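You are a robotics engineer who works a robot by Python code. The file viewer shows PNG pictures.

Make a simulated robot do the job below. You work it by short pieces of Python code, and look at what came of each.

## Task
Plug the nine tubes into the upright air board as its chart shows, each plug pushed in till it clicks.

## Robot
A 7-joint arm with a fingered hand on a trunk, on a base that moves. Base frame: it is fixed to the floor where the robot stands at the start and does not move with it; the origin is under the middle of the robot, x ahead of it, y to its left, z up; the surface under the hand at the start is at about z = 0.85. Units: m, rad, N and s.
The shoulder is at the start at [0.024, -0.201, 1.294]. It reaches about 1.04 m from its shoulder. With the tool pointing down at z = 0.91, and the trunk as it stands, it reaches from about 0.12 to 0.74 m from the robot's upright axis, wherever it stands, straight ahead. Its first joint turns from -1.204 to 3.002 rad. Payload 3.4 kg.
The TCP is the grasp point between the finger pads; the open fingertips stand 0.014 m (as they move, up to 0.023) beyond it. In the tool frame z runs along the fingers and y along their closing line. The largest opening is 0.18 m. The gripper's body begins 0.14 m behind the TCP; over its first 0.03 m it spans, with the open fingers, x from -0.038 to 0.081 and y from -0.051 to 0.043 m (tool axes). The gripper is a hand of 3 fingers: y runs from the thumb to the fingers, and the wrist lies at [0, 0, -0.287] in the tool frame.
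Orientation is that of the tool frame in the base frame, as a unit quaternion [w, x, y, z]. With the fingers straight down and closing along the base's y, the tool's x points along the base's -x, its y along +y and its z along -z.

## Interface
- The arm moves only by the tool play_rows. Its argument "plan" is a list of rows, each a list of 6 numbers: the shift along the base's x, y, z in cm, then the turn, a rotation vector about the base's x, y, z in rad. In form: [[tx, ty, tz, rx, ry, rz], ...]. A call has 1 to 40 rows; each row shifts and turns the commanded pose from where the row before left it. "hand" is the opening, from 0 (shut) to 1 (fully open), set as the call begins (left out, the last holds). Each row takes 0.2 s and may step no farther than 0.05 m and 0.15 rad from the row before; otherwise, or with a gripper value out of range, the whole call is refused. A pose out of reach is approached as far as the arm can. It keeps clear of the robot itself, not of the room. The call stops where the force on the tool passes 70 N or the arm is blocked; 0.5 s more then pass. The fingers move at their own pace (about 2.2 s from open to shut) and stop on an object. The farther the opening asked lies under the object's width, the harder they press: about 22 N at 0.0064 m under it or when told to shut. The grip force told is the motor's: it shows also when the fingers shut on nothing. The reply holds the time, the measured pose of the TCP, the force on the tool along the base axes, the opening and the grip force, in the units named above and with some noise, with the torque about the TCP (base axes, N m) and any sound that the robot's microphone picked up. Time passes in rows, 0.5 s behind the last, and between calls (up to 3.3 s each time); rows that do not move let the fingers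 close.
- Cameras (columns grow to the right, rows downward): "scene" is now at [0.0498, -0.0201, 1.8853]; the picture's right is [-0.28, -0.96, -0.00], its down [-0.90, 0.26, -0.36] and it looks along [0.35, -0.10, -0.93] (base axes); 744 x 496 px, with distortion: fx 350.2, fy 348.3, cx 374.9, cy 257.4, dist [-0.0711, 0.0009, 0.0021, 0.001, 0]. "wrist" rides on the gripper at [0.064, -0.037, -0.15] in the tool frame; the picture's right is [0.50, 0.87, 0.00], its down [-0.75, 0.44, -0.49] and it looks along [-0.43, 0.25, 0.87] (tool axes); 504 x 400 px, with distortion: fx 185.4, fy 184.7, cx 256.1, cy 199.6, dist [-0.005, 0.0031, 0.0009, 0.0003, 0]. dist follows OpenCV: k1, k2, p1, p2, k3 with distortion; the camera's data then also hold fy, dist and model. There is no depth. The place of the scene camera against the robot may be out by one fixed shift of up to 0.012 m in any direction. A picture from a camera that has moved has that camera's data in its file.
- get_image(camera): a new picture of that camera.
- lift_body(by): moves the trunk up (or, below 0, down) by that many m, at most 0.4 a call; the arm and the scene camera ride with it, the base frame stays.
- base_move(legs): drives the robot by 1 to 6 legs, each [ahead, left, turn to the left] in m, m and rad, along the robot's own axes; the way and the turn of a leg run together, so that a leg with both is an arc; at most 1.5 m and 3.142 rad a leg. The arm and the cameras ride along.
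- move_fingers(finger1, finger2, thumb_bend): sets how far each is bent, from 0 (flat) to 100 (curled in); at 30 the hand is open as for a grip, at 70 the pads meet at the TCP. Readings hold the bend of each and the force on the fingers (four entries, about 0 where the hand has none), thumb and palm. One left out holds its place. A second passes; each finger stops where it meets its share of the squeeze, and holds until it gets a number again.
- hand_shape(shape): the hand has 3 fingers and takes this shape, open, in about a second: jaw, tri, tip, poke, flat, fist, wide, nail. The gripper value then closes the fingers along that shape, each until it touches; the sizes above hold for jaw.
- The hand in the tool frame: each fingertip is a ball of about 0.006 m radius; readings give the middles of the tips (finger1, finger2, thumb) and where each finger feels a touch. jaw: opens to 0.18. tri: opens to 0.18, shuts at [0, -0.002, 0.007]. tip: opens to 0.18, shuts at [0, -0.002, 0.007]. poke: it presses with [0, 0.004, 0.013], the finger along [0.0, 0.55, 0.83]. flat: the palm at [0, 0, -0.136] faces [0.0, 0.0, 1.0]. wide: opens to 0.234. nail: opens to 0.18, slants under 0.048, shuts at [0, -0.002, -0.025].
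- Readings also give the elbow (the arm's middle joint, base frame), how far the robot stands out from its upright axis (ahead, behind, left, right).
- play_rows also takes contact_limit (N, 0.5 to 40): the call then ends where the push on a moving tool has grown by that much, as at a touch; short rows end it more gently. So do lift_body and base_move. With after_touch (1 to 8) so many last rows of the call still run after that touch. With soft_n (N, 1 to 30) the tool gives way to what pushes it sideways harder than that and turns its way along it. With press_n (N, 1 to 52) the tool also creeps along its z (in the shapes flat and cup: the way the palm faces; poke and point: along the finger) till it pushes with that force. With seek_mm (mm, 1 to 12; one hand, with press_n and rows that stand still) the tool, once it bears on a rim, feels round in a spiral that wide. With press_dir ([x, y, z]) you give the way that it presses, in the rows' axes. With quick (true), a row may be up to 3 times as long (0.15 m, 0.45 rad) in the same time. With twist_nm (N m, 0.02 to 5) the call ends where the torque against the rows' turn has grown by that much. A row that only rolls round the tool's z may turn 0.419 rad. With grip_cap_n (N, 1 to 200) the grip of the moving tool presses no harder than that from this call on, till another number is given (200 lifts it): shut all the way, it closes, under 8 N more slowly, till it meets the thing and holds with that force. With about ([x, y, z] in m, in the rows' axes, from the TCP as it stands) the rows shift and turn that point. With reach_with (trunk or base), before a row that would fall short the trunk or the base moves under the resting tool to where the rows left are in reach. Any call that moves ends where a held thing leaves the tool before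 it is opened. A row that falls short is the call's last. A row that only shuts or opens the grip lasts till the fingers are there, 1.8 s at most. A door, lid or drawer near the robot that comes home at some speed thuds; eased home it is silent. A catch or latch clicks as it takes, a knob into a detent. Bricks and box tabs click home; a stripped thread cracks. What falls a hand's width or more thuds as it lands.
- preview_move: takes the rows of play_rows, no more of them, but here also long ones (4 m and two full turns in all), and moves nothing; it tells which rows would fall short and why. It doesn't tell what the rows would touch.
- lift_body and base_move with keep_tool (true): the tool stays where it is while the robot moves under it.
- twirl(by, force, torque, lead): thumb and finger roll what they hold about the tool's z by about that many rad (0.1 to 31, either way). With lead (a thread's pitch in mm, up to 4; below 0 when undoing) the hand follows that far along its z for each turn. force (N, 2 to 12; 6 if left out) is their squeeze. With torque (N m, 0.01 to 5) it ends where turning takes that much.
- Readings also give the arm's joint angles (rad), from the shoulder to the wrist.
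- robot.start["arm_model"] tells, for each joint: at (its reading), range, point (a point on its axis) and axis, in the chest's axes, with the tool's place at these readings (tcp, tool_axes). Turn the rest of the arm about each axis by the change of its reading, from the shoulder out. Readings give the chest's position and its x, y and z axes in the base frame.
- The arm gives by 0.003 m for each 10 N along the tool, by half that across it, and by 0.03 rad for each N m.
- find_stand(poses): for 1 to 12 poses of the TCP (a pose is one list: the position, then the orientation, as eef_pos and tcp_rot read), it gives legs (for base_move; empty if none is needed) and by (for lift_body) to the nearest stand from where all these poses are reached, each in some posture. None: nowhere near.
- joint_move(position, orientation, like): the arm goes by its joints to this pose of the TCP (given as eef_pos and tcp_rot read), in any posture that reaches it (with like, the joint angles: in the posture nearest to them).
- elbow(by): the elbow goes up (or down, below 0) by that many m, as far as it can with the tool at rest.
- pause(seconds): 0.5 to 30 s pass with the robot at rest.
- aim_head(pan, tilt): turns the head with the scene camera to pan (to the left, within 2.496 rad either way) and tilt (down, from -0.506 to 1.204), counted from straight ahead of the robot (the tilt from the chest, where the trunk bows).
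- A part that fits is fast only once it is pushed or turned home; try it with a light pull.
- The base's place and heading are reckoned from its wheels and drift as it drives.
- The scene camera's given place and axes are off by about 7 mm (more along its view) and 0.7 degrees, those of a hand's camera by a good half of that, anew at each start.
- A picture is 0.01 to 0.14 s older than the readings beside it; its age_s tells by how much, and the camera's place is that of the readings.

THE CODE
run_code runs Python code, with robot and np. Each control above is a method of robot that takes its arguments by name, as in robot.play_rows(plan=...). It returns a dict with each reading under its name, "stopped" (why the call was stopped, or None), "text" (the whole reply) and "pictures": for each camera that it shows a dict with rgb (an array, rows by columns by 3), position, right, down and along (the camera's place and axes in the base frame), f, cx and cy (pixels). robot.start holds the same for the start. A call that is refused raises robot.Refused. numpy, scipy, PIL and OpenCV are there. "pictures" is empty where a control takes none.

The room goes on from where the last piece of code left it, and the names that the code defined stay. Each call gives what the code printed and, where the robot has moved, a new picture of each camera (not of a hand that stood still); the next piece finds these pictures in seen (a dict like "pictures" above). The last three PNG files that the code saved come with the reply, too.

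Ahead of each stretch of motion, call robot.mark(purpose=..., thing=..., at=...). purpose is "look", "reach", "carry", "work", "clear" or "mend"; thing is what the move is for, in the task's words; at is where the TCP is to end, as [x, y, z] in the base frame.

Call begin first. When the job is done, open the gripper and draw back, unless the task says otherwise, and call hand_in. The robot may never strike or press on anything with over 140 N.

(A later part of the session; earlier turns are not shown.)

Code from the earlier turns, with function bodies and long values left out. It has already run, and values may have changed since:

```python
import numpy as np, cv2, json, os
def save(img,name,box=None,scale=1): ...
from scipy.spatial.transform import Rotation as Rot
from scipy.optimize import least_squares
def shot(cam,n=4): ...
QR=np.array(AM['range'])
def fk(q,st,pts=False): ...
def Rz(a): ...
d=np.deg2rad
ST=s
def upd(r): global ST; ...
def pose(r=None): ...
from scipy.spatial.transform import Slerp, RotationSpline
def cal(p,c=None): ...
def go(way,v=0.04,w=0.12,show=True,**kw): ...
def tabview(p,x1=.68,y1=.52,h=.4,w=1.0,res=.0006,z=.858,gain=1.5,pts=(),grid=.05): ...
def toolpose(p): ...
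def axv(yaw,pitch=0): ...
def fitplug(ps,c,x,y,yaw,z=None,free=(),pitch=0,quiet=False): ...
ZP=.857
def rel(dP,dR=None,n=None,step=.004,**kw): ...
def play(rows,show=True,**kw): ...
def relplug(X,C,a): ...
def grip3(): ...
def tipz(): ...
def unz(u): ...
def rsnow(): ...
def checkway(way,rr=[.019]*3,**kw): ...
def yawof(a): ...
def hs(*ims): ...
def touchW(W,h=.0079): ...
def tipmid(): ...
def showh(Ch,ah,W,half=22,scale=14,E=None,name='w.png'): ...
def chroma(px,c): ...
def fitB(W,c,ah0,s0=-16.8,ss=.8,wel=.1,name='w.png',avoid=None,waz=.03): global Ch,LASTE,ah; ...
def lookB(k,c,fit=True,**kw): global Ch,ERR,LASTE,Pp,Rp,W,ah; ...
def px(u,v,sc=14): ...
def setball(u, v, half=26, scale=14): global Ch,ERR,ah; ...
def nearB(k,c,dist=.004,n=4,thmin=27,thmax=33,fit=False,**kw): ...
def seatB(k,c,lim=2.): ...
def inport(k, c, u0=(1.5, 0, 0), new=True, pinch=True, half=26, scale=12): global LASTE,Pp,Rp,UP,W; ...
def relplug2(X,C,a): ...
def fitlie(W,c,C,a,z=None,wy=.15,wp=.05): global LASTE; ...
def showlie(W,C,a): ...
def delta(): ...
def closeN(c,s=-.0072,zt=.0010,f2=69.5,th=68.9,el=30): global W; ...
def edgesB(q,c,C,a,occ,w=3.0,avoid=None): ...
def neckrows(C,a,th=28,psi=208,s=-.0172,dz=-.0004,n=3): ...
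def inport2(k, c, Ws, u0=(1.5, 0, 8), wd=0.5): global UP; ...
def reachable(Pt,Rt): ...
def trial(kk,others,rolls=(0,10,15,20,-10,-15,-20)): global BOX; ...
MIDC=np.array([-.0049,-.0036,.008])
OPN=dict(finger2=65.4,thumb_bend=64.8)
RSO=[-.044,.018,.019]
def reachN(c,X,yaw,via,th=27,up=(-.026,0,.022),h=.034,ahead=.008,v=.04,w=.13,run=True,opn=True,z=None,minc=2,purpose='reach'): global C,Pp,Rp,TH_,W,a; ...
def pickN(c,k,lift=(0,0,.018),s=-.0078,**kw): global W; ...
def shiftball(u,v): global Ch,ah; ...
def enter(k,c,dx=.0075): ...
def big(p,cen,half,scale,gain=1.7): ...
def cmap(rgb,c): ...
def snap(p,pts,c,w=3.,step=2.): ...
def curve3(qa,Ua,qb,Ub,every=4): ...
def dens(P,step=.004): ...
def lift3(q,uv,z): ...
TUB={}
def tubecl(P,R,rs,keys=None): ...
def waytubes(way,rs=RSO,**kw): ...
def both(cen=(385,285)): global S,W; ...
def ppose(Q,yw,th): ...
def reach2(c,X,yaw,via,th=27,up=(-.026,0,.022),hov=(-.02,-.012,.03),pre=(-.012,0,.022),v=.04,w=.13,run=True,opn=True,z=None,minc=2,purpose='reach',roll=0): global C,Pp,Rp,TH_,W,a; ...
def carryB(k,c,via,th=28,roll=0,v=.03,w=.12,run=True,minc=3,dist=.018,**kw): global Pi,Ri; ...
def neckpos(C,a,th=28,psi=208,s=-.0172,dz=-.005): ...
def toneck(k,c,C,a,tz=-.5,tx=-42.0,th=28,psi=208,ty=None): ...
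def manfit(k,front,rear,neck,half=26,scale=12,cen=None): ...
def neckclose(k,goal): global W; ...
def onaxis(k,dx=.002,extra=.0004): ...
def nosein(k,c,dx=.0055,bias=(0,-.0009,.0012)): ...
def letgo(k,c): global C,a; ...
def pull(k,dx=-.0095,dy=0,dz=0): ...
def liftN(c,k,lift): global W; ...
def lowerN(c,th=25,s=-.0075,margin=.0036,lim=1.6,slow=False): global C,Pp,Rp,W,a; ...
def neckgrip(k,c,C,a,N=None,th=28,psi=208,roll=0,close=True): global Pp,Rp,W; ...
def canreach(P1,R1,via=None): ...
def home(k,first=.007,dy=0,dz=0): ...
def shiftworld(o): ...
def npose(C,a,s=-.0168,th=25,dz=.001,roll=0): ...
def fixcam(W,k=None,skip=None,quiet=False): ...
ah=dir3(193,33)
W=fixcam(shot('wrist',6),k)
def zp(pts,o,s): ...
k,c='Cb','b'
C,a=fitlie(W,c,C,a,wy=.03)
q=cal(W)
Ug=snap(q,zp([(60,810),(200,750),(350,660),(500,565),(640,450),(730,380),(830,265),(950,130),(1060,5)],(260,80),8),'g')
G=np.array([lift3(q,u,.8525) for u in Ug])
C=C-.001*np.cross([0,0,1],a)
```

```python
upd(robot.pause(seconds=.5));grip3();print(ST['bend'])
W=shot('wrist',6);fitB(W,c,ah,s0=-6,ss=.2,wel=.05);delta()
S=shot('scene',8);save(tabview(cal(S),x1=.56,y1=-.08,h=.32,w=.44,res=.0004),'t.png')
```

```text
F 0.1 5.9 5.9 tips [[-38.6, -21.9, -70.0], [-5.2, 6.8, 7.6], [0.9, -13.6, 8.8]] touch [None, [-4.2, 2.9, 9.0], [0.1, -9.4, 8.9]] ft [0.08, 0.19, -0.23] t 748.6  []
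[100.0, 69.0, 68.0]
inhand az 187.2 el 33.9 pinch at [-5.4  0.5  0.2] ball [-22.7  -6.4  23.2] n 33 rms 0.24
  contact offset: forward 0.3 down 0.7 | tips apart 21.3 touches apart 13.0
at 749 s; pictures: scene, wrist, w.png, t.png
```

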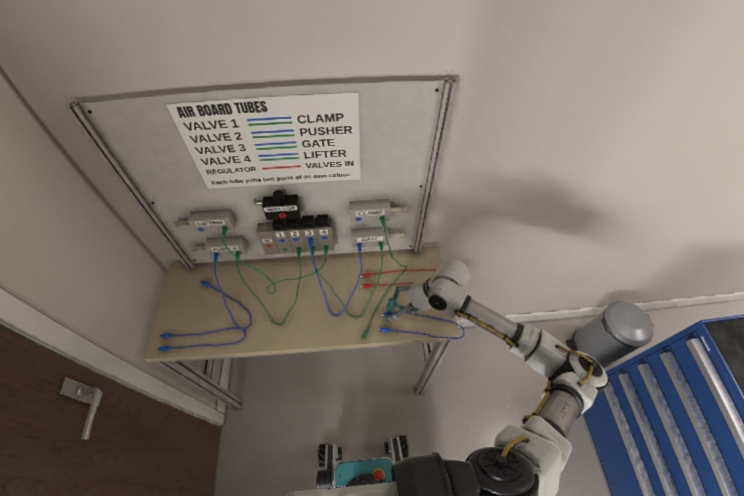

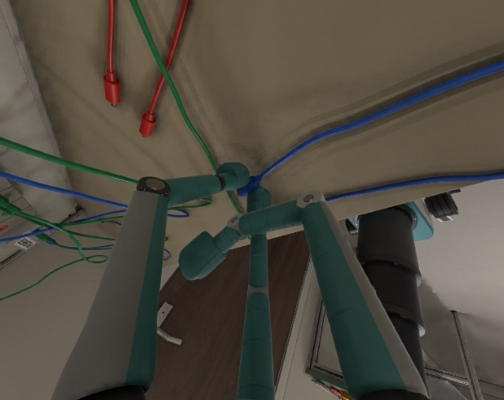

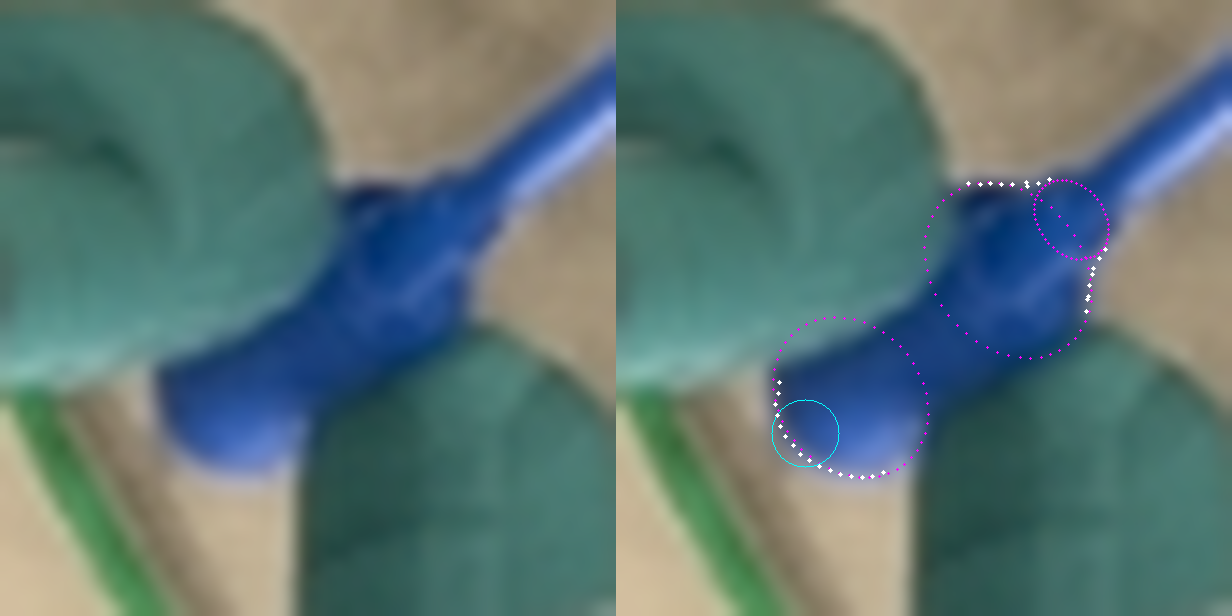

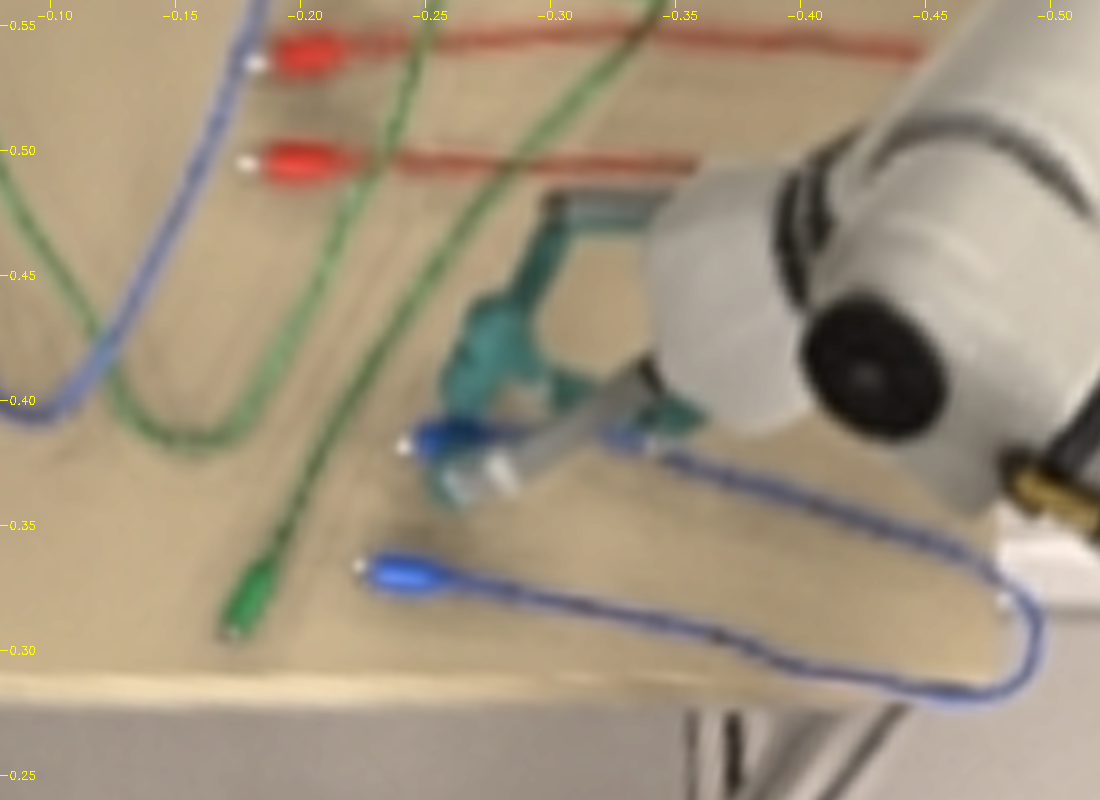

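```python
upd(robot.move_fingers(finger2=70.1,thumb_bend=69.1));grip3();print(ST['bend'])
W=shot('wrist',6);fitB(W,c,ah,s0=-6,ss=.2,wel=.05);delta()
```

```text
F 0.0 0.0 0.1 tips [[-38.6, -21.9, -70.0], [-7.8, -14.2, 2.8], [0.5, -1.5, 5.0]] touch [None, None, None] ft [0.3, 0.03, -0.15] t 749.9  []
[100.0, 72.0, 73.0]
Traceback (most recent call last):
  File "code465", line 2, in <module>
    W=shot('wrist',6);fitB(W,c,ah,s0=-6,ss=.2,wel=.05);delta()
                      ~~~~^^^^^^^^^^^^^^^^^^^^^^^^^^^^
  File "code240", line 31, in fitB
    u0=np.r_[(M-s0/1e3*ah0)*1e3,yawof(ah0)%360,np.rad2deg(np.arcsin(ah0[2])),0.];u=u0.copy()
              ~^~~~~~~~~~~
TypeError: unsupported operand type(s) for -: 'NoneType' and 'float'
at 750 s; pictures: scene, wrist
```

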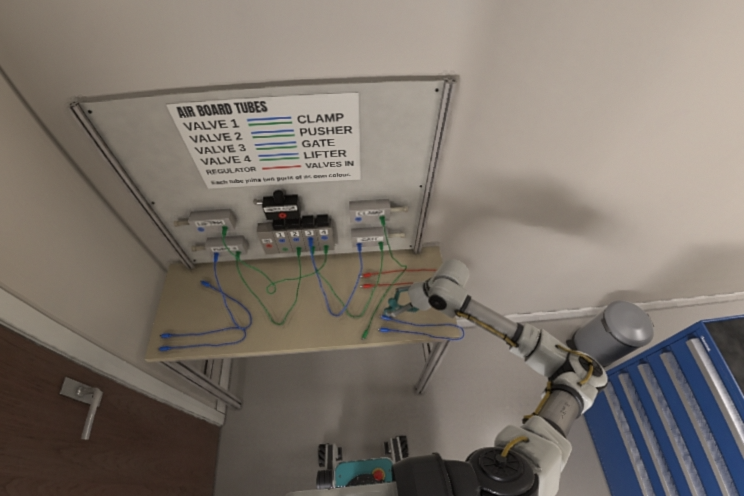

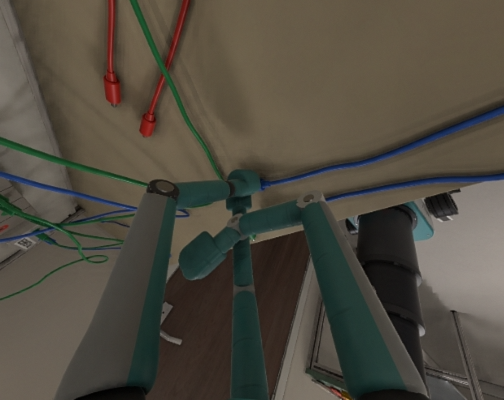

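```python
robot.mark(purpose='mend',thing='blue tube plug that slipped',at=[.378,-.262,.862])
upd(robot.move_fingers(**OPN));grip3();print(ST['bend'])
W=shot('wrist',6);Pp,Rp=toolpose(W);S=shot('scene',8)
C,a=fitplug([W],c,.375,-.255,84,quiet=True);C,a=fitlie(W,c,C,a,wy=.03);showlie(W,C,a)
save(tabview(cal(S),x1=.56,y1=-.08,h=.32,w=.44,res=.0004),'t.png')
```

```text
F 0.1 0.0 0.1 tips [[-38.6, -21.9, -70.0], [-14.6, 8.3, 7.3], [-0.2, -20.3, 8.2]] touch [None, None, None] ft [-0.28, 0.21, 0.0] t 750.8  []
[100.0, 65.0, 64.0]
lying [ 372.8 -251.1   68.4] n 78 rms 0.30
at 751 s; pictures: scene, wrist, w.png, t.png
```

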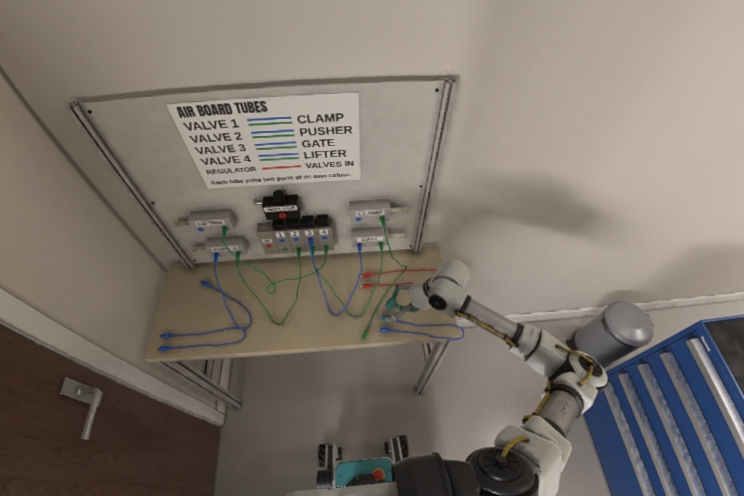

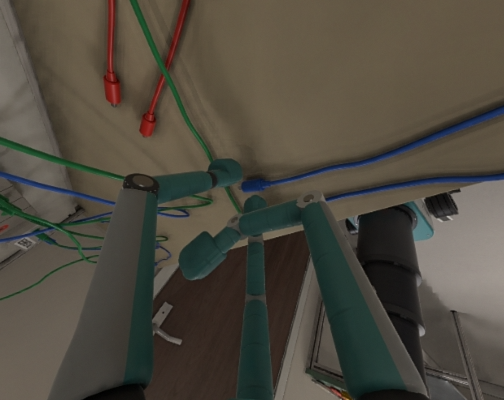

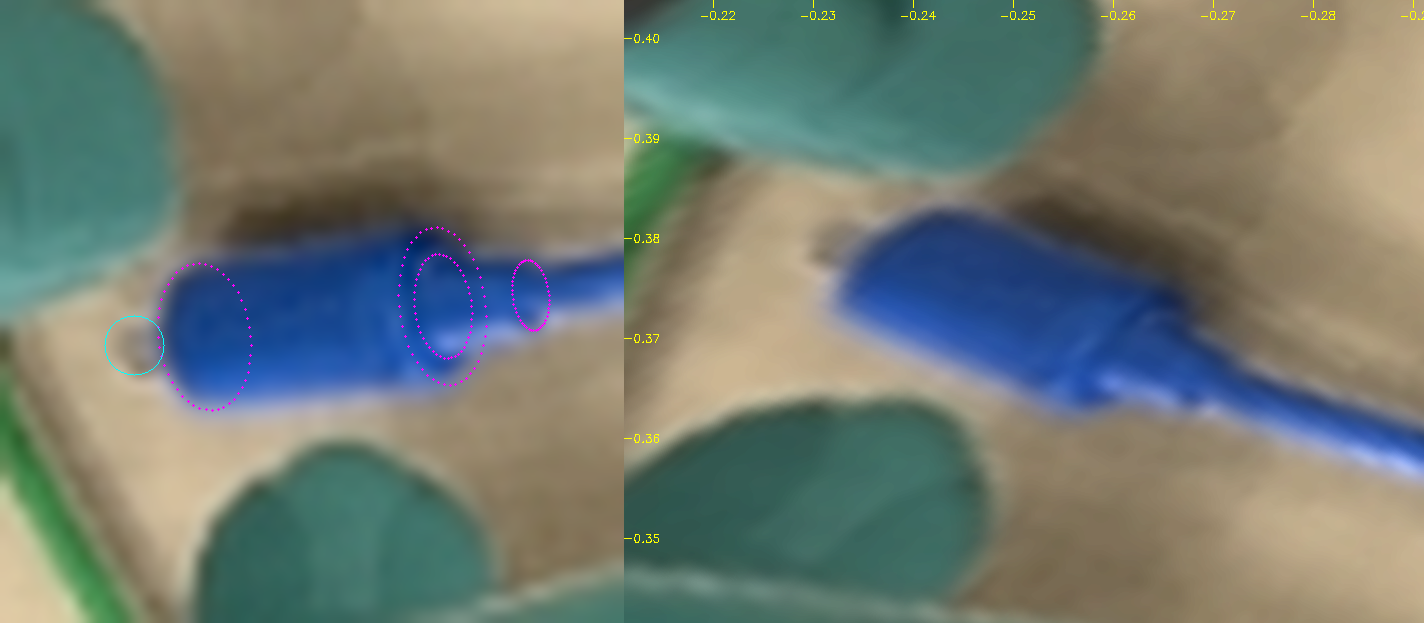

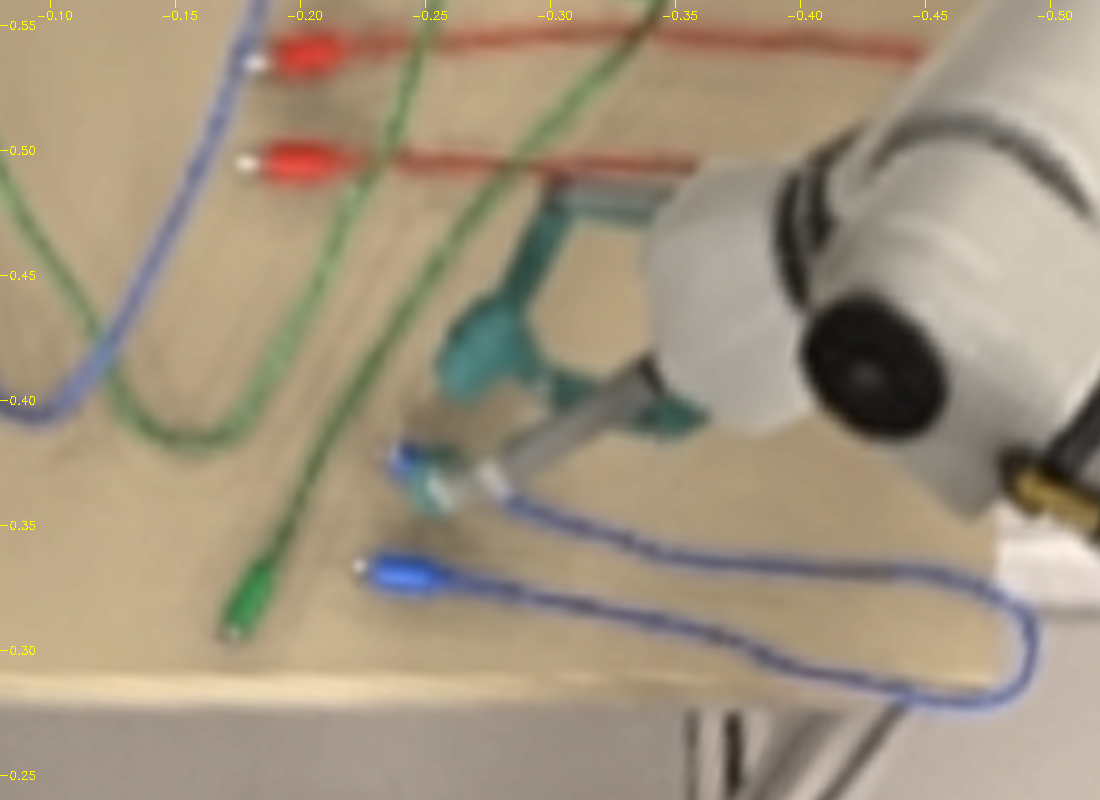

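```python
print(ST['elbow'],ST['joint angles'],ST['trunk travel left (down, up)'],ST['chest position'],ST['chest axes'],ST['robot x, y, heading'])
Cg_,ag_=fitplug([S],'g',.32,-.179,152,quiet=True);print(Cg_,yawof(ag_))
```

```text
[0.0577, -0.6358, 1.1343] [0.791, 0.934, -1.009, 2.016, 1.344, -1.197, -2.51] [-0.405, 0.137] [-0.1462, -0.1485, 1.2994] [[0.9999, -0.0001, -0.0159], [0.0002, 1.0, 0.0047], [0.0159, -0.0047, 0.9999]] [-0.1522, -0.1406, 0.001]
[ 0.3234 -0.1809  0.857 ] 151.24104345108427
at 751 s; pictures: none, as the robot has not moved
```

```python
def scan(P,R,st,q00):
    out=[]
    for q7 in np.arange(-2.95,-1.8,.15):
        best=None
        def f(q6):
            q=np.r_[q6,q7];p,r=fk(q,st);return np.r_[(p-P)*10,Rot.from_matrix(r@R.T).as_rotvec()*3]
        for tr in range(6):
            qi=np.clip(q00[:6]+(np.random.randn(6)*.5 if tr else 0),QR[:6,0]+.03,QR[:6,1]-.03)
            o=least_squares(f,qi,bounds=(QR[:6,0]+.02,QR[:6,1]-.02))
            if o.cost<1e-5:
                q=np.r_[o.x,q7];dd=np.abs(q-q00).max()
                if best is None or dd<best[0]: best=(dd,q)
        if best: print('  ',best[1].round(2),'elbow',fk(best[1],st,True)[2][3].round(3))
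q00=np.array(ST['joint angles'])
for yw in (137,145):
    DY=yw-151;pk=npose(Cg_,ag_,s=-.0078,th=29);print(yw,tubecl(*pk,RSO,['G1r','B2r','B2l','G1l']));scan(*pk,ST,q00)
DY=0
```

```text
137 {'G1l': (38.2, 48), 'G1r': (19.3, 72), 'B2r': (38.8, 72), 'B2l': (70.5, 52)}
145 {'G1l': (38.6, 48), 'G1r': (27.6, 72), 'B2r': (22.8, 72), 'B2l': (66.6, 53)}
at 751 s; pictures: none, as the robot has not moved
```

```python
def best7(P,R,st,q00,ntry=5):
    # least |q7| in the same wrist branch, with the joint-7 limit ignored
    res=None
    for tr in range(ntry):
        lo=QR[:,0]+.04;hi=QR[:,1]-.04;lo=lo.copy();hi=hi.copy();lo[6]=-5;hi[6]=0;hi[5]=-.2
        def f(q):
            p,r=fk(q,st);return np.r_[(p-P)*100,Rot.from_matrix(r@R.T).as_rotvec()*30,.05*(q[6]+1.5)]
        o=least_squares(f,np.clip(q00+(np.random.randn(7)*.3 if tr else 0),lo+.01,hi-.01),bounds=(lo,hi))
        if np.linalg.norm(o.fun[:6])<.05 and (res is None or o.x[6]>res[6]): res=o.x
    return res
def stx(dx=0,dy=0,dz=0,dpsi=0):
    s=dict(ST);b=np.r_[ST['robot x, y, heading'][:2],0];Rb=Rz(d(dpsi))
    s['chest position']=(b+Rb@(np.array(ST['chest position'])-b)+[dx,dy,dz]).tolist();s['chest axes']=(np.array(ST['chest axes'])@Rb.T).tolist();return s
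for yw in (105,120,137):
    DY=yw-151;pk=npose(Cg_,ag_,s=-.0078,th=29)
    for kw in ({},dict(dz=.12),dict(dy=-.2),dict(dx=.1),dict(dpsi=25)):
        q=best7(*pk,stx(**kw),q00,2);print(yw,kw,None if q is None else (q.round(2),fk(q,stx(**kw),True)[2][3].round(2)))
DY=0;print(ST['stands out'])
```

```text
105 {} (array([ 1.13,  0.81, -1.44,  1.93,  1.57, -1.12, -2.86]), array([ 0.13, -0.6 ,  1.18]))
105 {'dz': 0.12} (array([ 1.13,  0.71, -1.71,  1.72,  1.57, -0.87, -2.99]), array([ 0.15, -0.57,  1.28]))
105 {'dy': -0.2} (array([ 1.39,  0.36, -1.79,  1.76,  1.57, -0.87, -2.54]), array([ 0.23, -0.65,  1.22]))
105 {'dx': 0.1} (array([ 1.8 ,  0.77, -2.38,  2.25,  1.57, -0.51, -2.6 ]), array([ 0.26, -0.6 ,  1.34]))
105 {'dpsi': 25} (array([ 1.32,  1.39, -1.79,  2.21,  1.57, -0.8 , -2.75]), array([ 0.2 , -0.62,  1.27]))
120 {} (array([ 0.98,  0.68, -1.19,  1.8 ,  1.57, -1.42, -3.15]), array([ 0.14, -0.57,  1.13]))
120 {'dz': 0.12} (array([ 0.98,  0.62, -1.44,  1.58,  1.57, -1.16, -3.31]), array([ 0.15, -0.55,  1.23]))
120 {'dy': -0.2} (array([ 1.18,  0.3 , -1.48,  1.6 ,  1.57, -1.22, -2.92]), array([ 0.22, -0.63,  1.15]))
120 {'dx': 0.1} (array([ 1.13,  0.87, -1.52,  2.14,  1.57, -1.16, -2.97]), array([ 0.22, -0.62,  1.18]))
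120 {'dpsi': 25} (array([ 0.38,  1.19, -0.63,  2.1 ,  1.57, -1.28, -3.06]), array([ 0.18, -0.6 ,  1.16]))
137 {} (array([ 0.98,  0.56, -1.12,  1.65,  1.57, -1.63, -3.45]), array([ 0.16, -0.53,  1.11]))
137 {'dz': 0.12} (array([ 0.97,  0.5 , -1.36,  1.43,  1.57, -1.38, -3.62]), array([ 0.16, -0.5 ,  1.22]))
137 {'dy': -0.2} (array([ 1.12,  0.17, -1.33,  1.4 ,  1.57, -1.47, -3.28]), array([ 0.22, -0.58,  1.13]))
137 {'dx': 0.1} (array([ 0.93,  0.73, -1.21,  2.02,  1.57, -1.5 , -3.26]), array([ 0.22, -0.58,  1.12]))
137 {'dpsi': 25} (array([ 0.43,  1.02, -0.56,  1.98,  1.57, -1.57, -3.33]), array([ 0.19, -0.56,  1.11]))
[0.595, 0.276, 0.256, 0.582]
at 751 s; pictures: none, as the robot has not moved
```

```python
print('G1l',TUB['G1l'][::8].round(3).tolist());print('B2l',TUB['B2l'][::8].round(3).tolist())
KEYS=['G1r','B2r','B2l','G1l','G2r']
for X in [(.325,-.11),(.325,-.08),(.325,-.05),(.315,-.08),(.315,-.05),(.32,-.02)]:
    for yw in (108,):
        Cx=np.array([*X,ZP]);pk=npose(Cx,axv(yw),s=-.0078,th=29);pr=npose(Cx,axv(yw),s=-.04,th=29)
        q=best7(*pk,ST,q00,1)
        print(X,yw,'pick',{k_:v for k_,v in tubecl(*pk,RSO,KEYS).items() if v[0]<20},'release',{k_:v for k_,v in tubecl(*pr,RSO,KEYS).items() if v[0]<20},None if q is None else q[6].round(2),canreach(*pk)[:40])
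```

```text
G1l [[0.556, -0.028, 0.974], [0.524, -0.033, 0.972], [0.497, -0.046, 0.96], [0.477, -0.064, 0.943], [0.458, -0.08, 0.923], [0.437, -0.093, 0.903], [0.415, -0.108, 0.884], [0.395, -0.126, 0.868]]
B2l [[0.555, -0.03, 1.023], [0.523, -0.033, 1.015], [0.499, -0.038, 0.996], [0.476, -0.043, 0.974], [0.454, -0.049, 0.951], [0.432, -0.054, 0.929], [0.41, -0.062, 0.907], [0.389, -0.078, 0.89]]
(0.325, -0.11) 108 pick {} release {'G1l': (18.8, 46)} -2.79 every row is in reach
(0.325, -0.08) 108 pick {'B2r': (12.1, 50), 'B2l': (11.9, 50)} release {'B2r': (12.6, 51)} -2.74 every row is in reach
(0.325, -0.05) 108 pick {} release {'B2r': (4.2, 50), 'B2l': (3.8, 50)} -2.7 every row is in reach
(0.315, -0.08) 108 pick {} release {} -2.71 every row is in reach
(0.315, -0.05) 108 pick {} release {'B2r': (12.0, 50), 'B2l': (11.9, 50)} -2.67 every row is in reach
(0.32, -0.02) 108 pick {} release {'B2l': (16.9, 52)} -2.64 every row is in reach
at 751 s; pictures: scene, wrist
```

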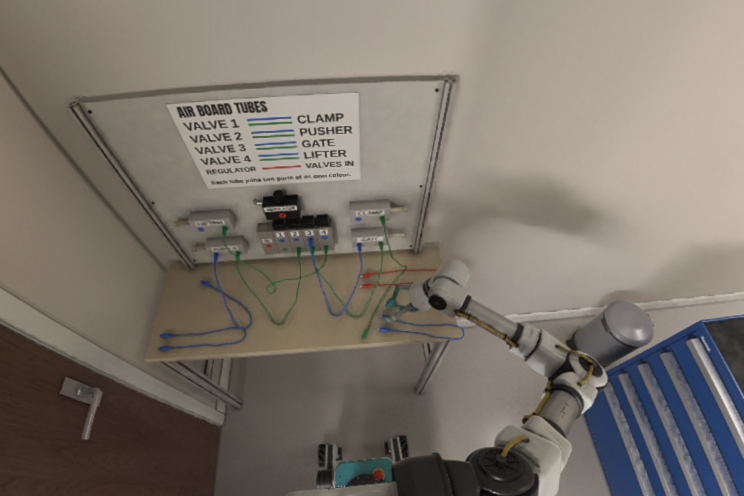

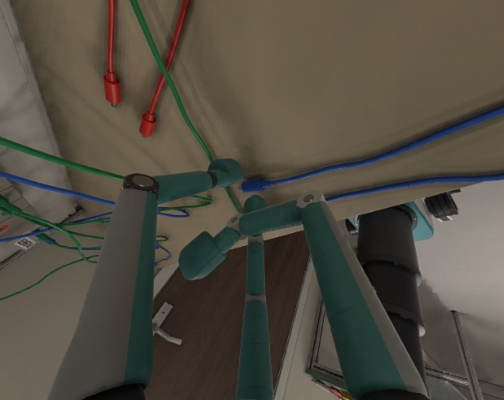

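```python
k,c='1g','g'
Q=Cg_-.040*ag_;print(Q)
Ph,Rh=ppose(Q+[.006,-.016,.024],101,29);P,R=pose();sl=Slerp([0,1],Rot.from_matrix([R,Rh]))
way=[((P+Ph)/2+[0,0,.008],sl(.5).as_matrix()),(Ph,Rh)]
TUB['RGr']=dens(np.array([(.555,-.254,1.104),(.52,-.257,1.092),(.50,-.266,1.065),(.49,-.28,1.03),(.49,-.305,.985),(.50,-.32,.945),(.49,-.30,.915),(.45,-.255,.885),(.41,-.225,.868)]))
ok=checkway(way,RSO,v=.03,w=.13);waytubes(way,v=.03,w=.13);print(tubecl(*ppose(Q,101,29),RSO,KEYS+['RGr']),canreach(*ppose(Q,101,29))[:30])
if ok>2:
    robot.mark(purpose='reach',thing='green tube behind its plug',at=ppose(Q,101,29)[0].round(3).tolist())
    go(way,v=.03,w=.13,show=False);grip3();print(ST['joint angles'])
    W=shot('wrist',6);Pp,Rp=toolpose(W)
    save(tabview(cal(W),x1=.42,y1=-.13,h=.13,w=.15,res=.00015,grid=.01,z=.856,pts=[Q]),'t.png')
```

```text
[ 0.3585 -0.2002  0.857 ]
  way: 6 rows, least clearance tGg 76.8 #72 at row 5 | every row is in reach
  tubes {'G1r': (24.5, 46, 5), 'RGr': (24.9, 42, 2)}
{'G2r': (221.0, 55), 'G1l': (49.8, 43), 'G1r': (10.5, 48), 'B2r': (54.5, 55), 'B2l': (104.1, 46), 'RGr': (24.1, 72)} every row is in reach
  F 0.1 0.0 0.0 tips [[-38.6, -21.9, -70.0], [-15.0, 8.7, 6.9], [-0.2, -20.3, 8.2]] touch [None, None, None] ft [0.3, -0.2, -0.4] t 752.5  []
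[0.906, 0.782, -1.051, 1.888, 1.496, -1.368, -2.866]
at 752 s; pictures: scene, wrist, t.png
```

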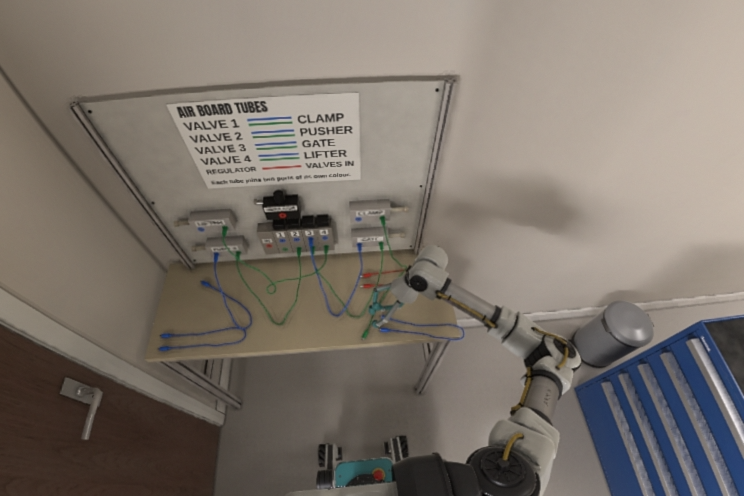

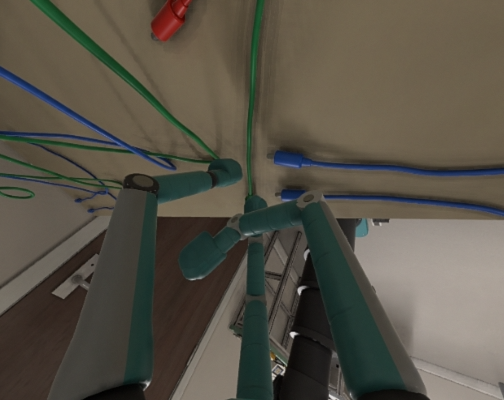

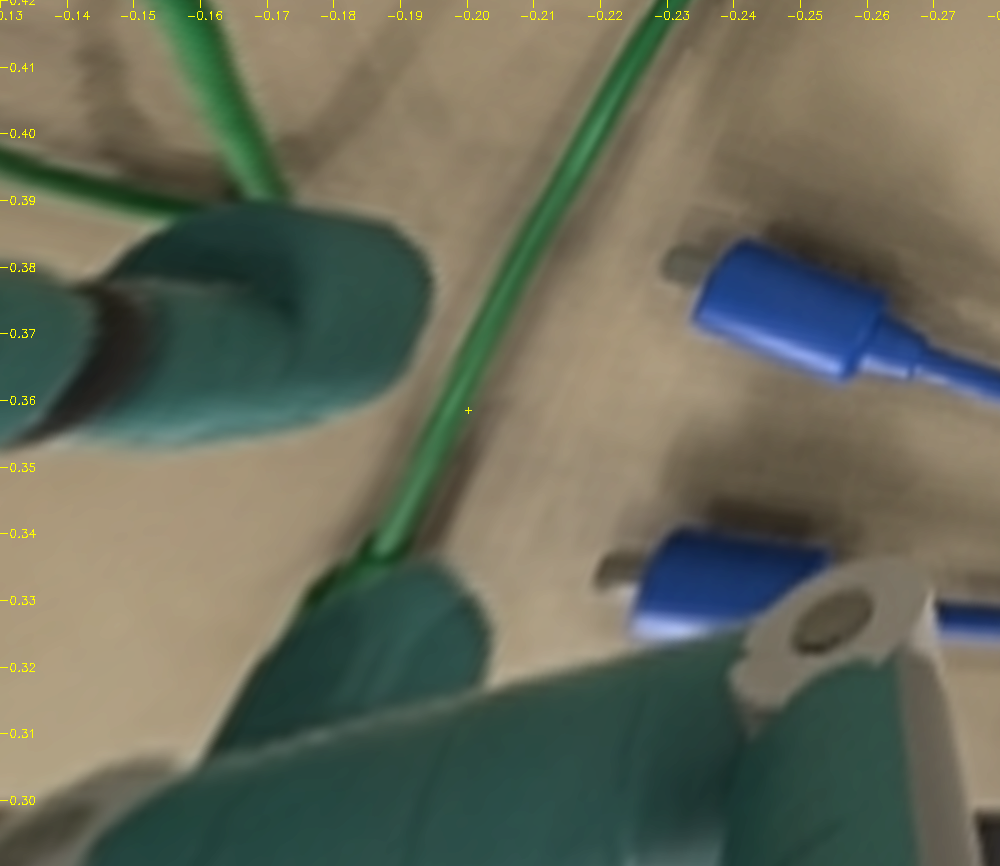

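```python
Q=np.array([.356,-.1965,.857]);Pt,Rt=ppose(Q+[0,0,.005],104,29);print(canreach(Pt,Rt)[:60])
upd(robot.move_fingers(finger2=64.2,thumb_bend=63.6));grip3()
dP=Pt-Pp;dR=Rot.from_matrix(Rt@Rp.T).as_rotvec();print(dP,dR)
rows=sum([rel(dP*np.array(wv),dR*wr,n=1) for wv,wr in [([.5,.4,.1],.4),([.4,.4,.27],.45),([.1,.2,.38],.15),([0,0,.25],0)]],[])
play(rows,show=False,grip_cap_n=40);play(rel([0,0,-.0112],n=14),contact_limit=1.6,show=False);grip3();tipz()
W=touchW(shot('wrist',6),.0076);Pp,Rp=toolpose(W);f=np.array(ST['fingertips']);print((Pp+f@Rp.T).round(4),(Pp+Rp@MIDC).round(4))
save(tabview(cal(W),x1=.40,y1=-.14,h=.10,w=.12,res=.00012,grid=.01,z=.855,pts=[Pp+Rp@MIDC]),'t.png')
```

```text
every row is in reach
  F 0.0 0.0 0.1 tips [[-38.6, -21.9, -70.0], [-17.5, 9.4, 7.3], [0.3, -22.4, 8.4]] touch [None, None, None] ft [0.04, -0.08, -0.06] t 753.3  []
[-0.0084  0.018  -0.0198] [ 0.0012 -0.0039  0.0543]
  F 0.0 0.6 0.0 tips [[-38.6, -21.9, -70.0], [-17.5, 9.4, 7.3], [-0.2, -20.9, 7.6]] touch [None, [-14.6, 12.9, 14.8], None] ft [0.5, -1.0, 0.3] t 757.6 stopped in row 13: the force on the tool changed by as much as was asked; the commanded pose now lies on the row's line, as far along as the tool got []
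  tip heights (eef) [90.8  7.2  6.2]
  touch z corr 0.8
[[ 0.3586 -0.2004  0.9426]
 [ 0.3388 -0.1966  0.8589]
 [ 0.3729 -0.1893  0.8579]] [ 0.3566 -0.1965  0.8558]
at 758 s; pictures: scene, wrist, t.png
```

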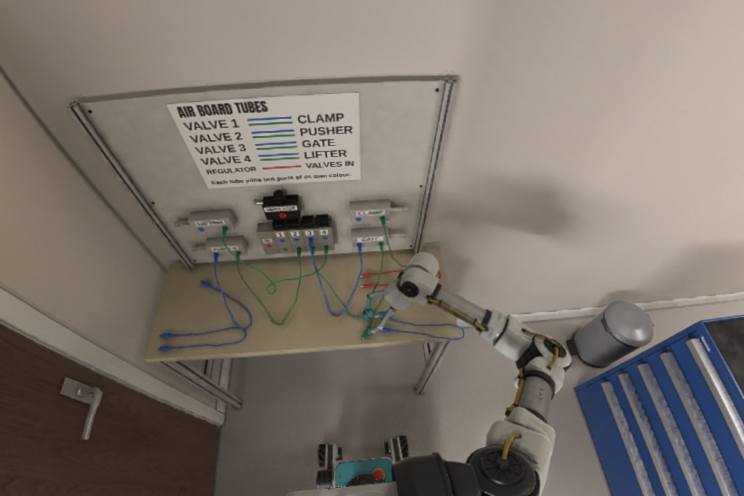

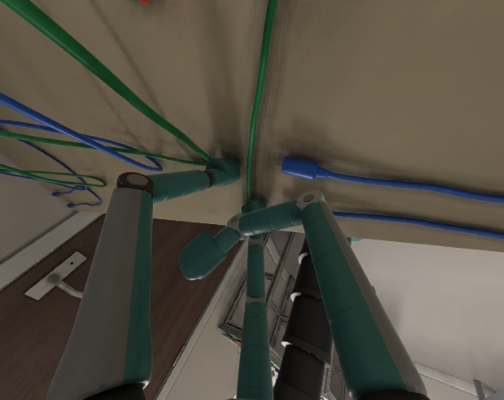

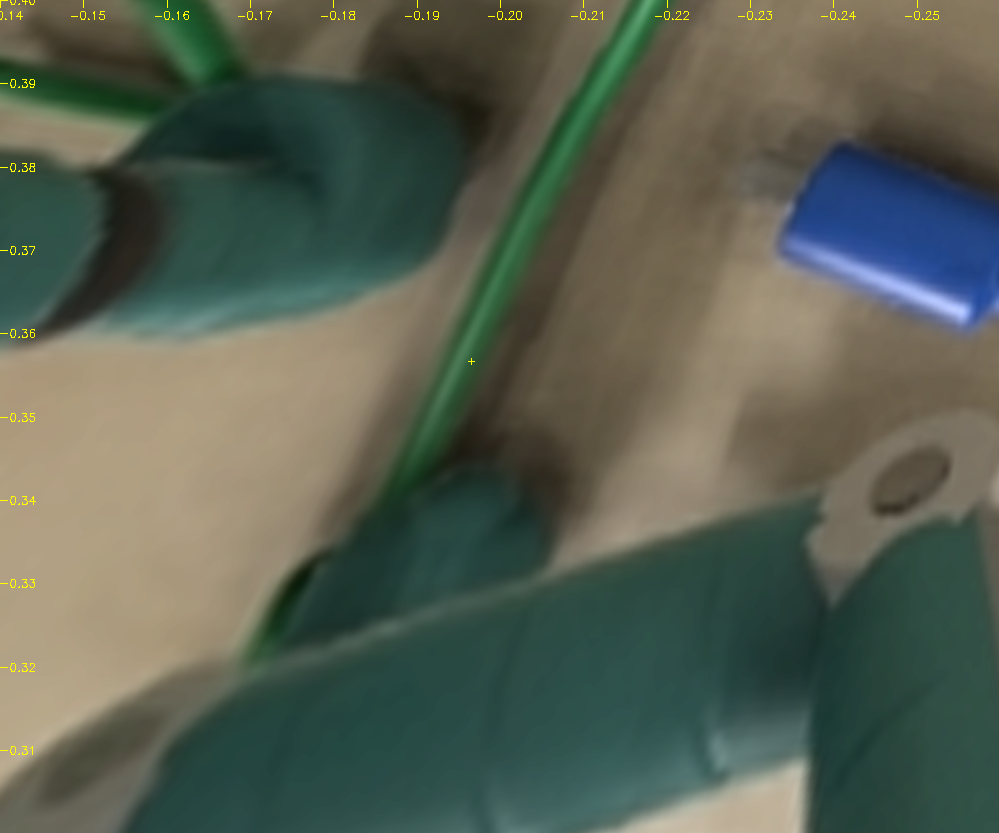

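```python
play(rel([0,.0012,.0022],n=1),show=False)
upd(robot.move_fingers(finger2=70.3,thumb_bend=70.3));grip3();tipz();print(ST['bend'])
f=np.array(ST['fingertips']);print('apart',np.linalg.norm(f[1]-f[2]))
both((370,325))
```

```text
F 0.0 2.4 0.0 tips [[-38.6, -21.9, -70.0], [-6.4, 3.9, 8.3], [-0.1, -7.0, 7.0]] touch [None, [-4.2, 7.1, 14.7], None] ft [-0.4, 0.36, 2.53] t 759.7  []
  tip heights (eef) [95.8  7.8  8.6]
[100.0, 70.0, 70.0]
apart 0.012656618821786488
origin 320 275 scale 8
at 760 s; pictures: scene, wrist, w.png
```

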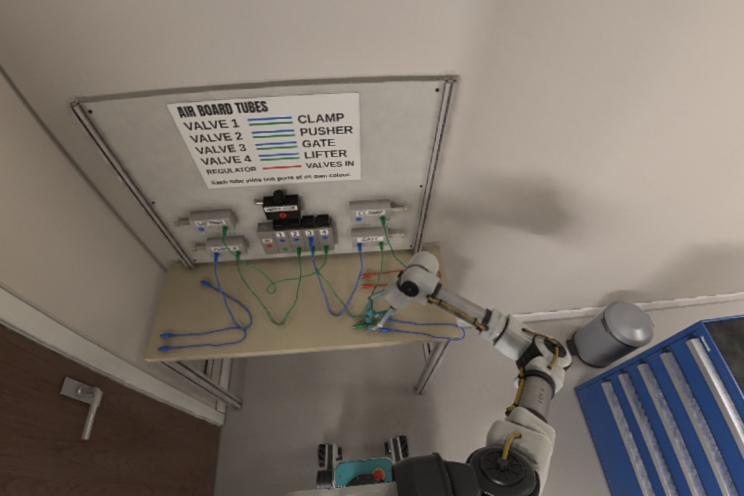

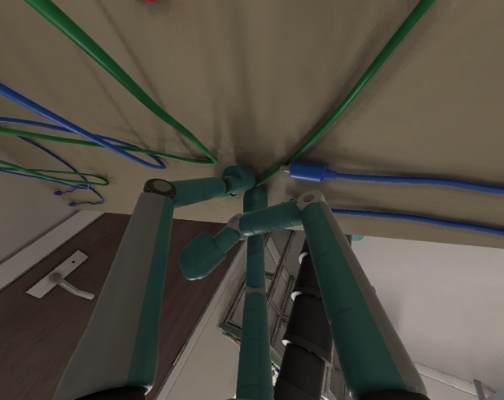

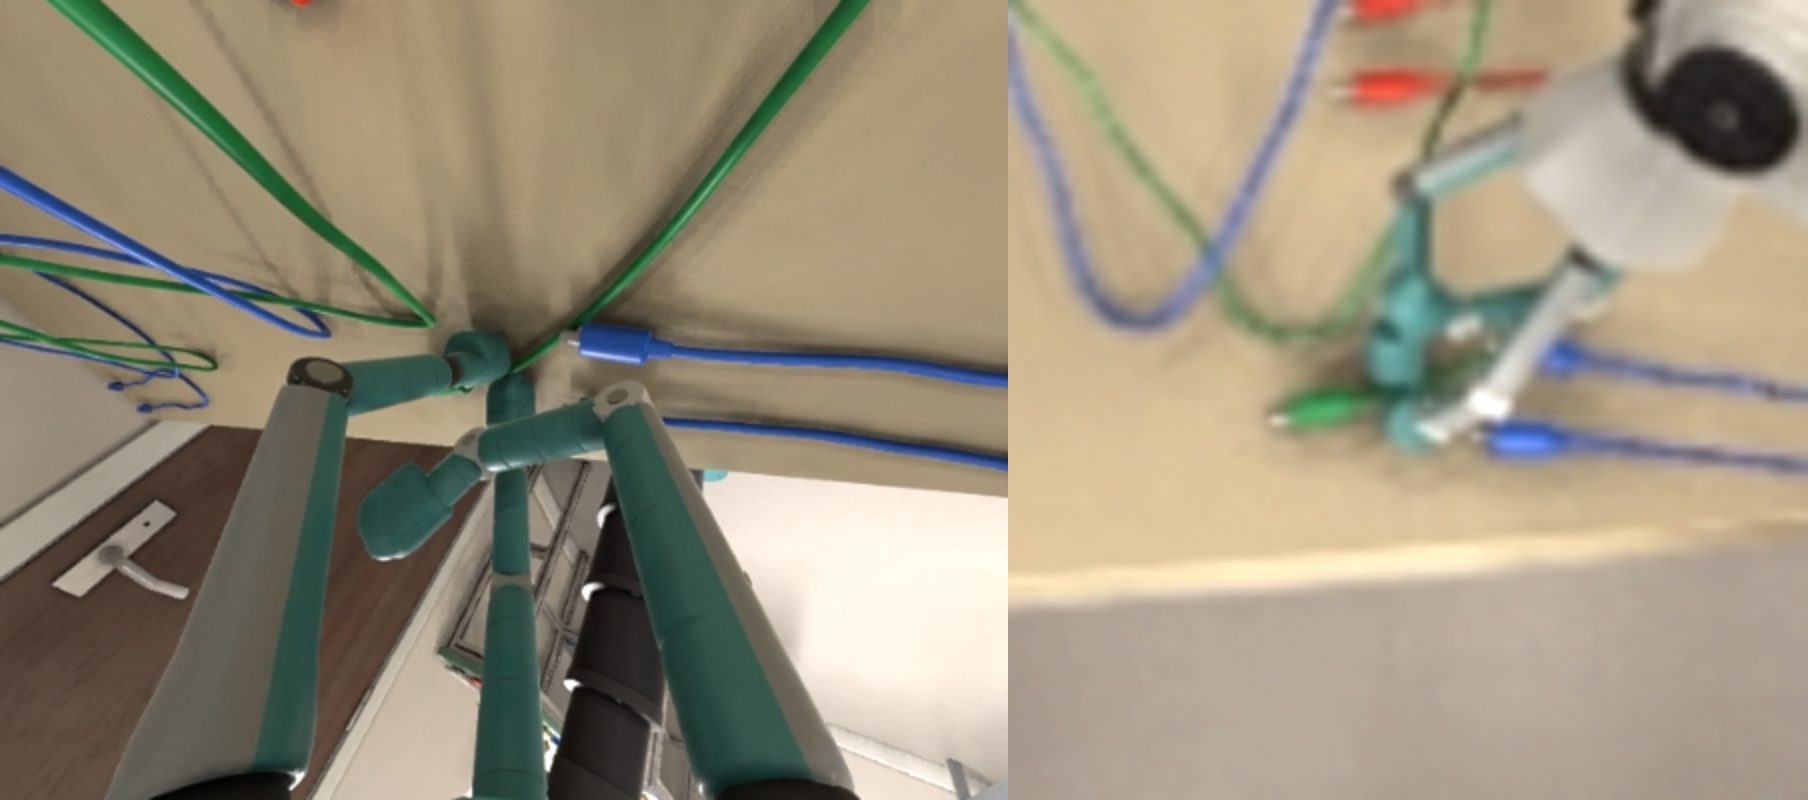

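```python
P,R=pose();z0=P[2]
way=[(P+[-.008,.02,.006],R),(P+[-.020,.07,.007],R),(P+[-.023,.11,.004],R),(P+[-.023,.124,.0008],R)]
ok=checkway(way,RSO,v=.025,w=.13);waytubes(way,rsnow(),v=.025,w=.13)
if ok>2:
    robot.mark(purpose='carry',thing='green tube plug to a place where it can be gripped',at=way[-1][0].round(3).tolist())
    go(way,v=.025,w=.13,show=False);grip3();tipz();print(ST['joint angles']);both((345,315))
```

```text
way: 8 rows, least clearance tGg 61.3 #72 at row 0 | every row is in reach
  tubes {'G1r': (20.8, 48, 0), 'B2r': (14.9, 50, 6), 'B2l': (14.7, 51, 7), 'RGr': (24.1, 72, 0)}
  F 0.0 0.1 0.9 tips [[-38.6, -21.9, -70.0], [-6.4, 4.9, 7.9], [0.1, -6.6, 8.5]] touch [None, None, [3.8, -9.6, 14.9]] ft [0.2, 0.1, 1.1] t 762.0  []
  tip heights (eef) [95.6  7.7  6.9]
[0.895, 0.522, -1.166, 1.883, 1.309, -1.346, -2.683]
origin 295 265 scale 8
at 762 s; pictures: scene, wrist, w.png
```

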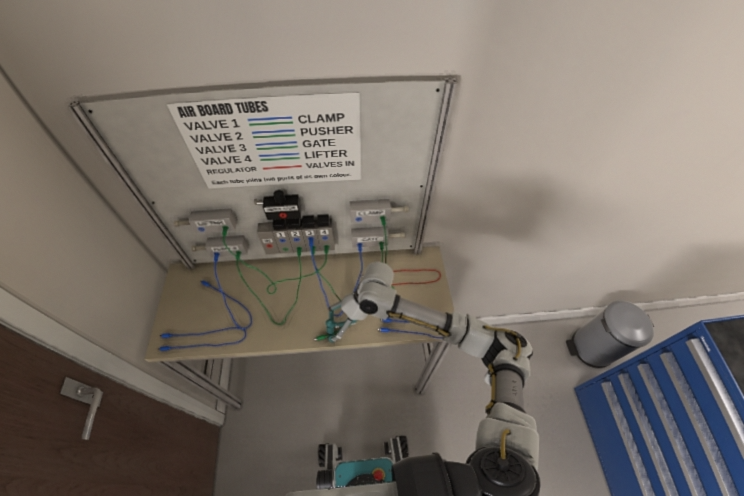

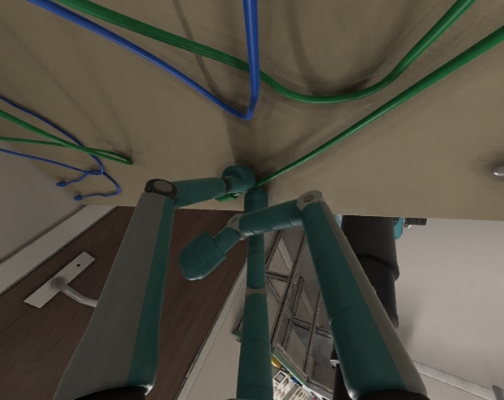

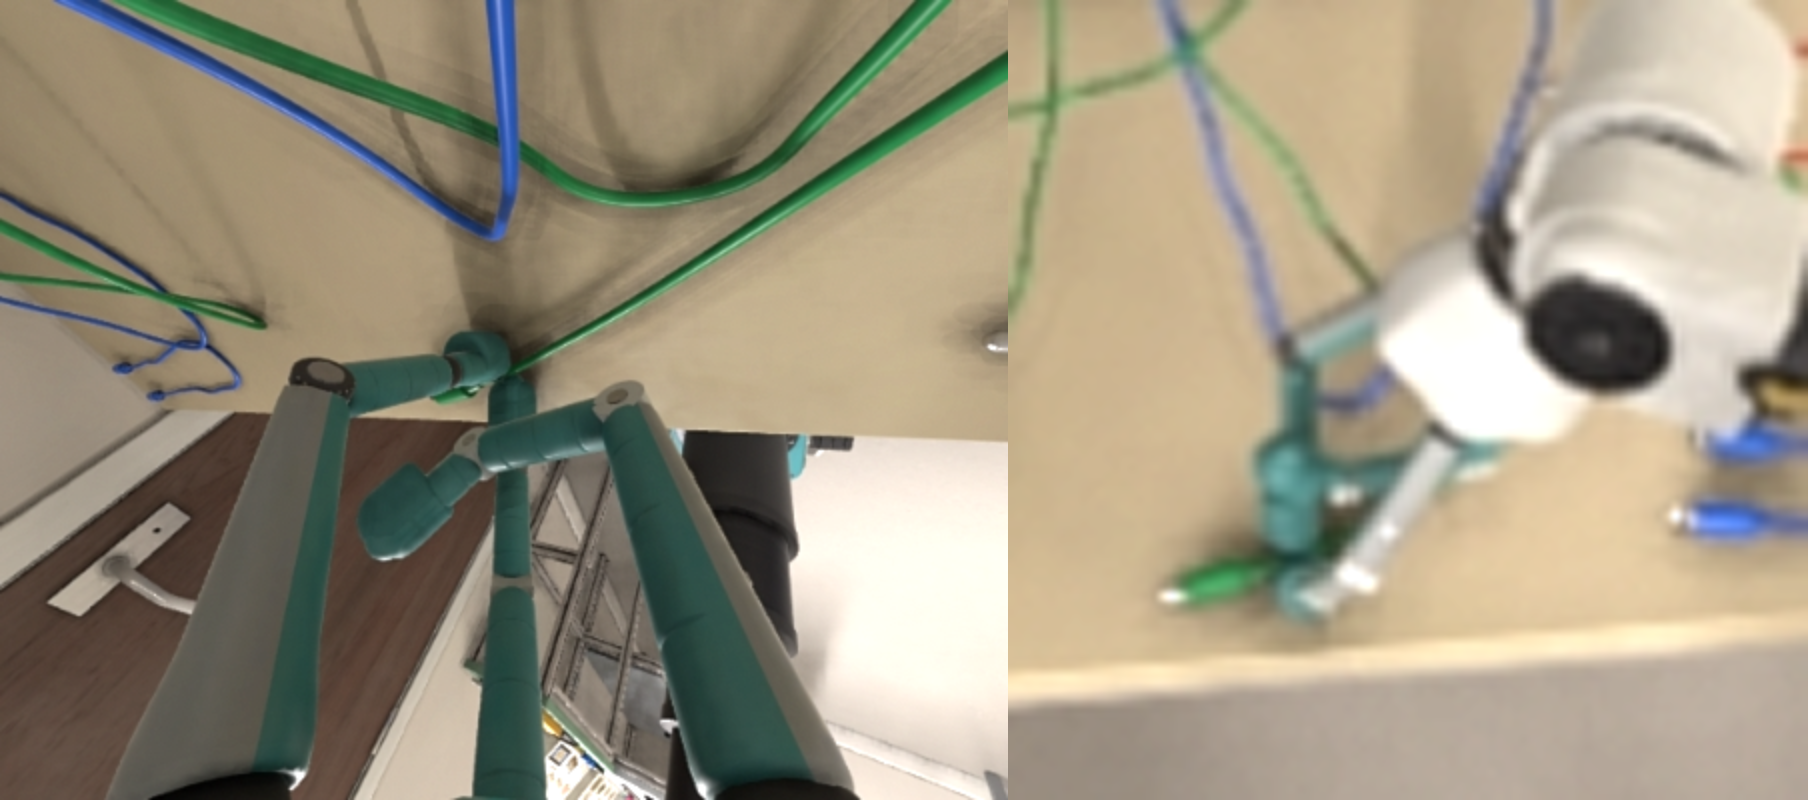

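```python
robot.mark(purpose='reach',thing='green tube plug',at=[.325,-.04,.862])
upd(robot.move_fingers(**OPN));grip3()
W=shot('wrist',6);Pp,Rp=toolpose(W);S=shot('scene',6)
C,a=fitplug([W],c,.323,-.032,110,quiet=True);C,a=fitlie(W,c,C,a,wy=.03);showlie(W,C,a)
pk=npose(C,a,s=-.0078,th=29);print(tubecl(*pk,RSO,KEYS),canreach(*pk)[:80])
save(tabview(cal(S),x1=.50,y1=.06,h=.24,w=.38,res=.00035),'t.png')
```

```text
F 0.1 0.0 0.0 tips [[-38.6, -21.9, -70.0], [-16.5, 9.1, 5.9], [0.0, -19.8, 6.2]] touch [None, None, None] ft [-0.09, -0.05, 0.17] t 762.9  []
lying [324.3 -41.2 114.5] n 52 rms 0.38
{'G2r': (78.5, 55), 'G1l': (41.0, 13), 'G1r': (52.2, 13), 'B2r': (27.6, 12), 'B2l': (27.8, 54)} every row is in reach
at 763 s; pictures: scene, wrist, w.png, t.png
```

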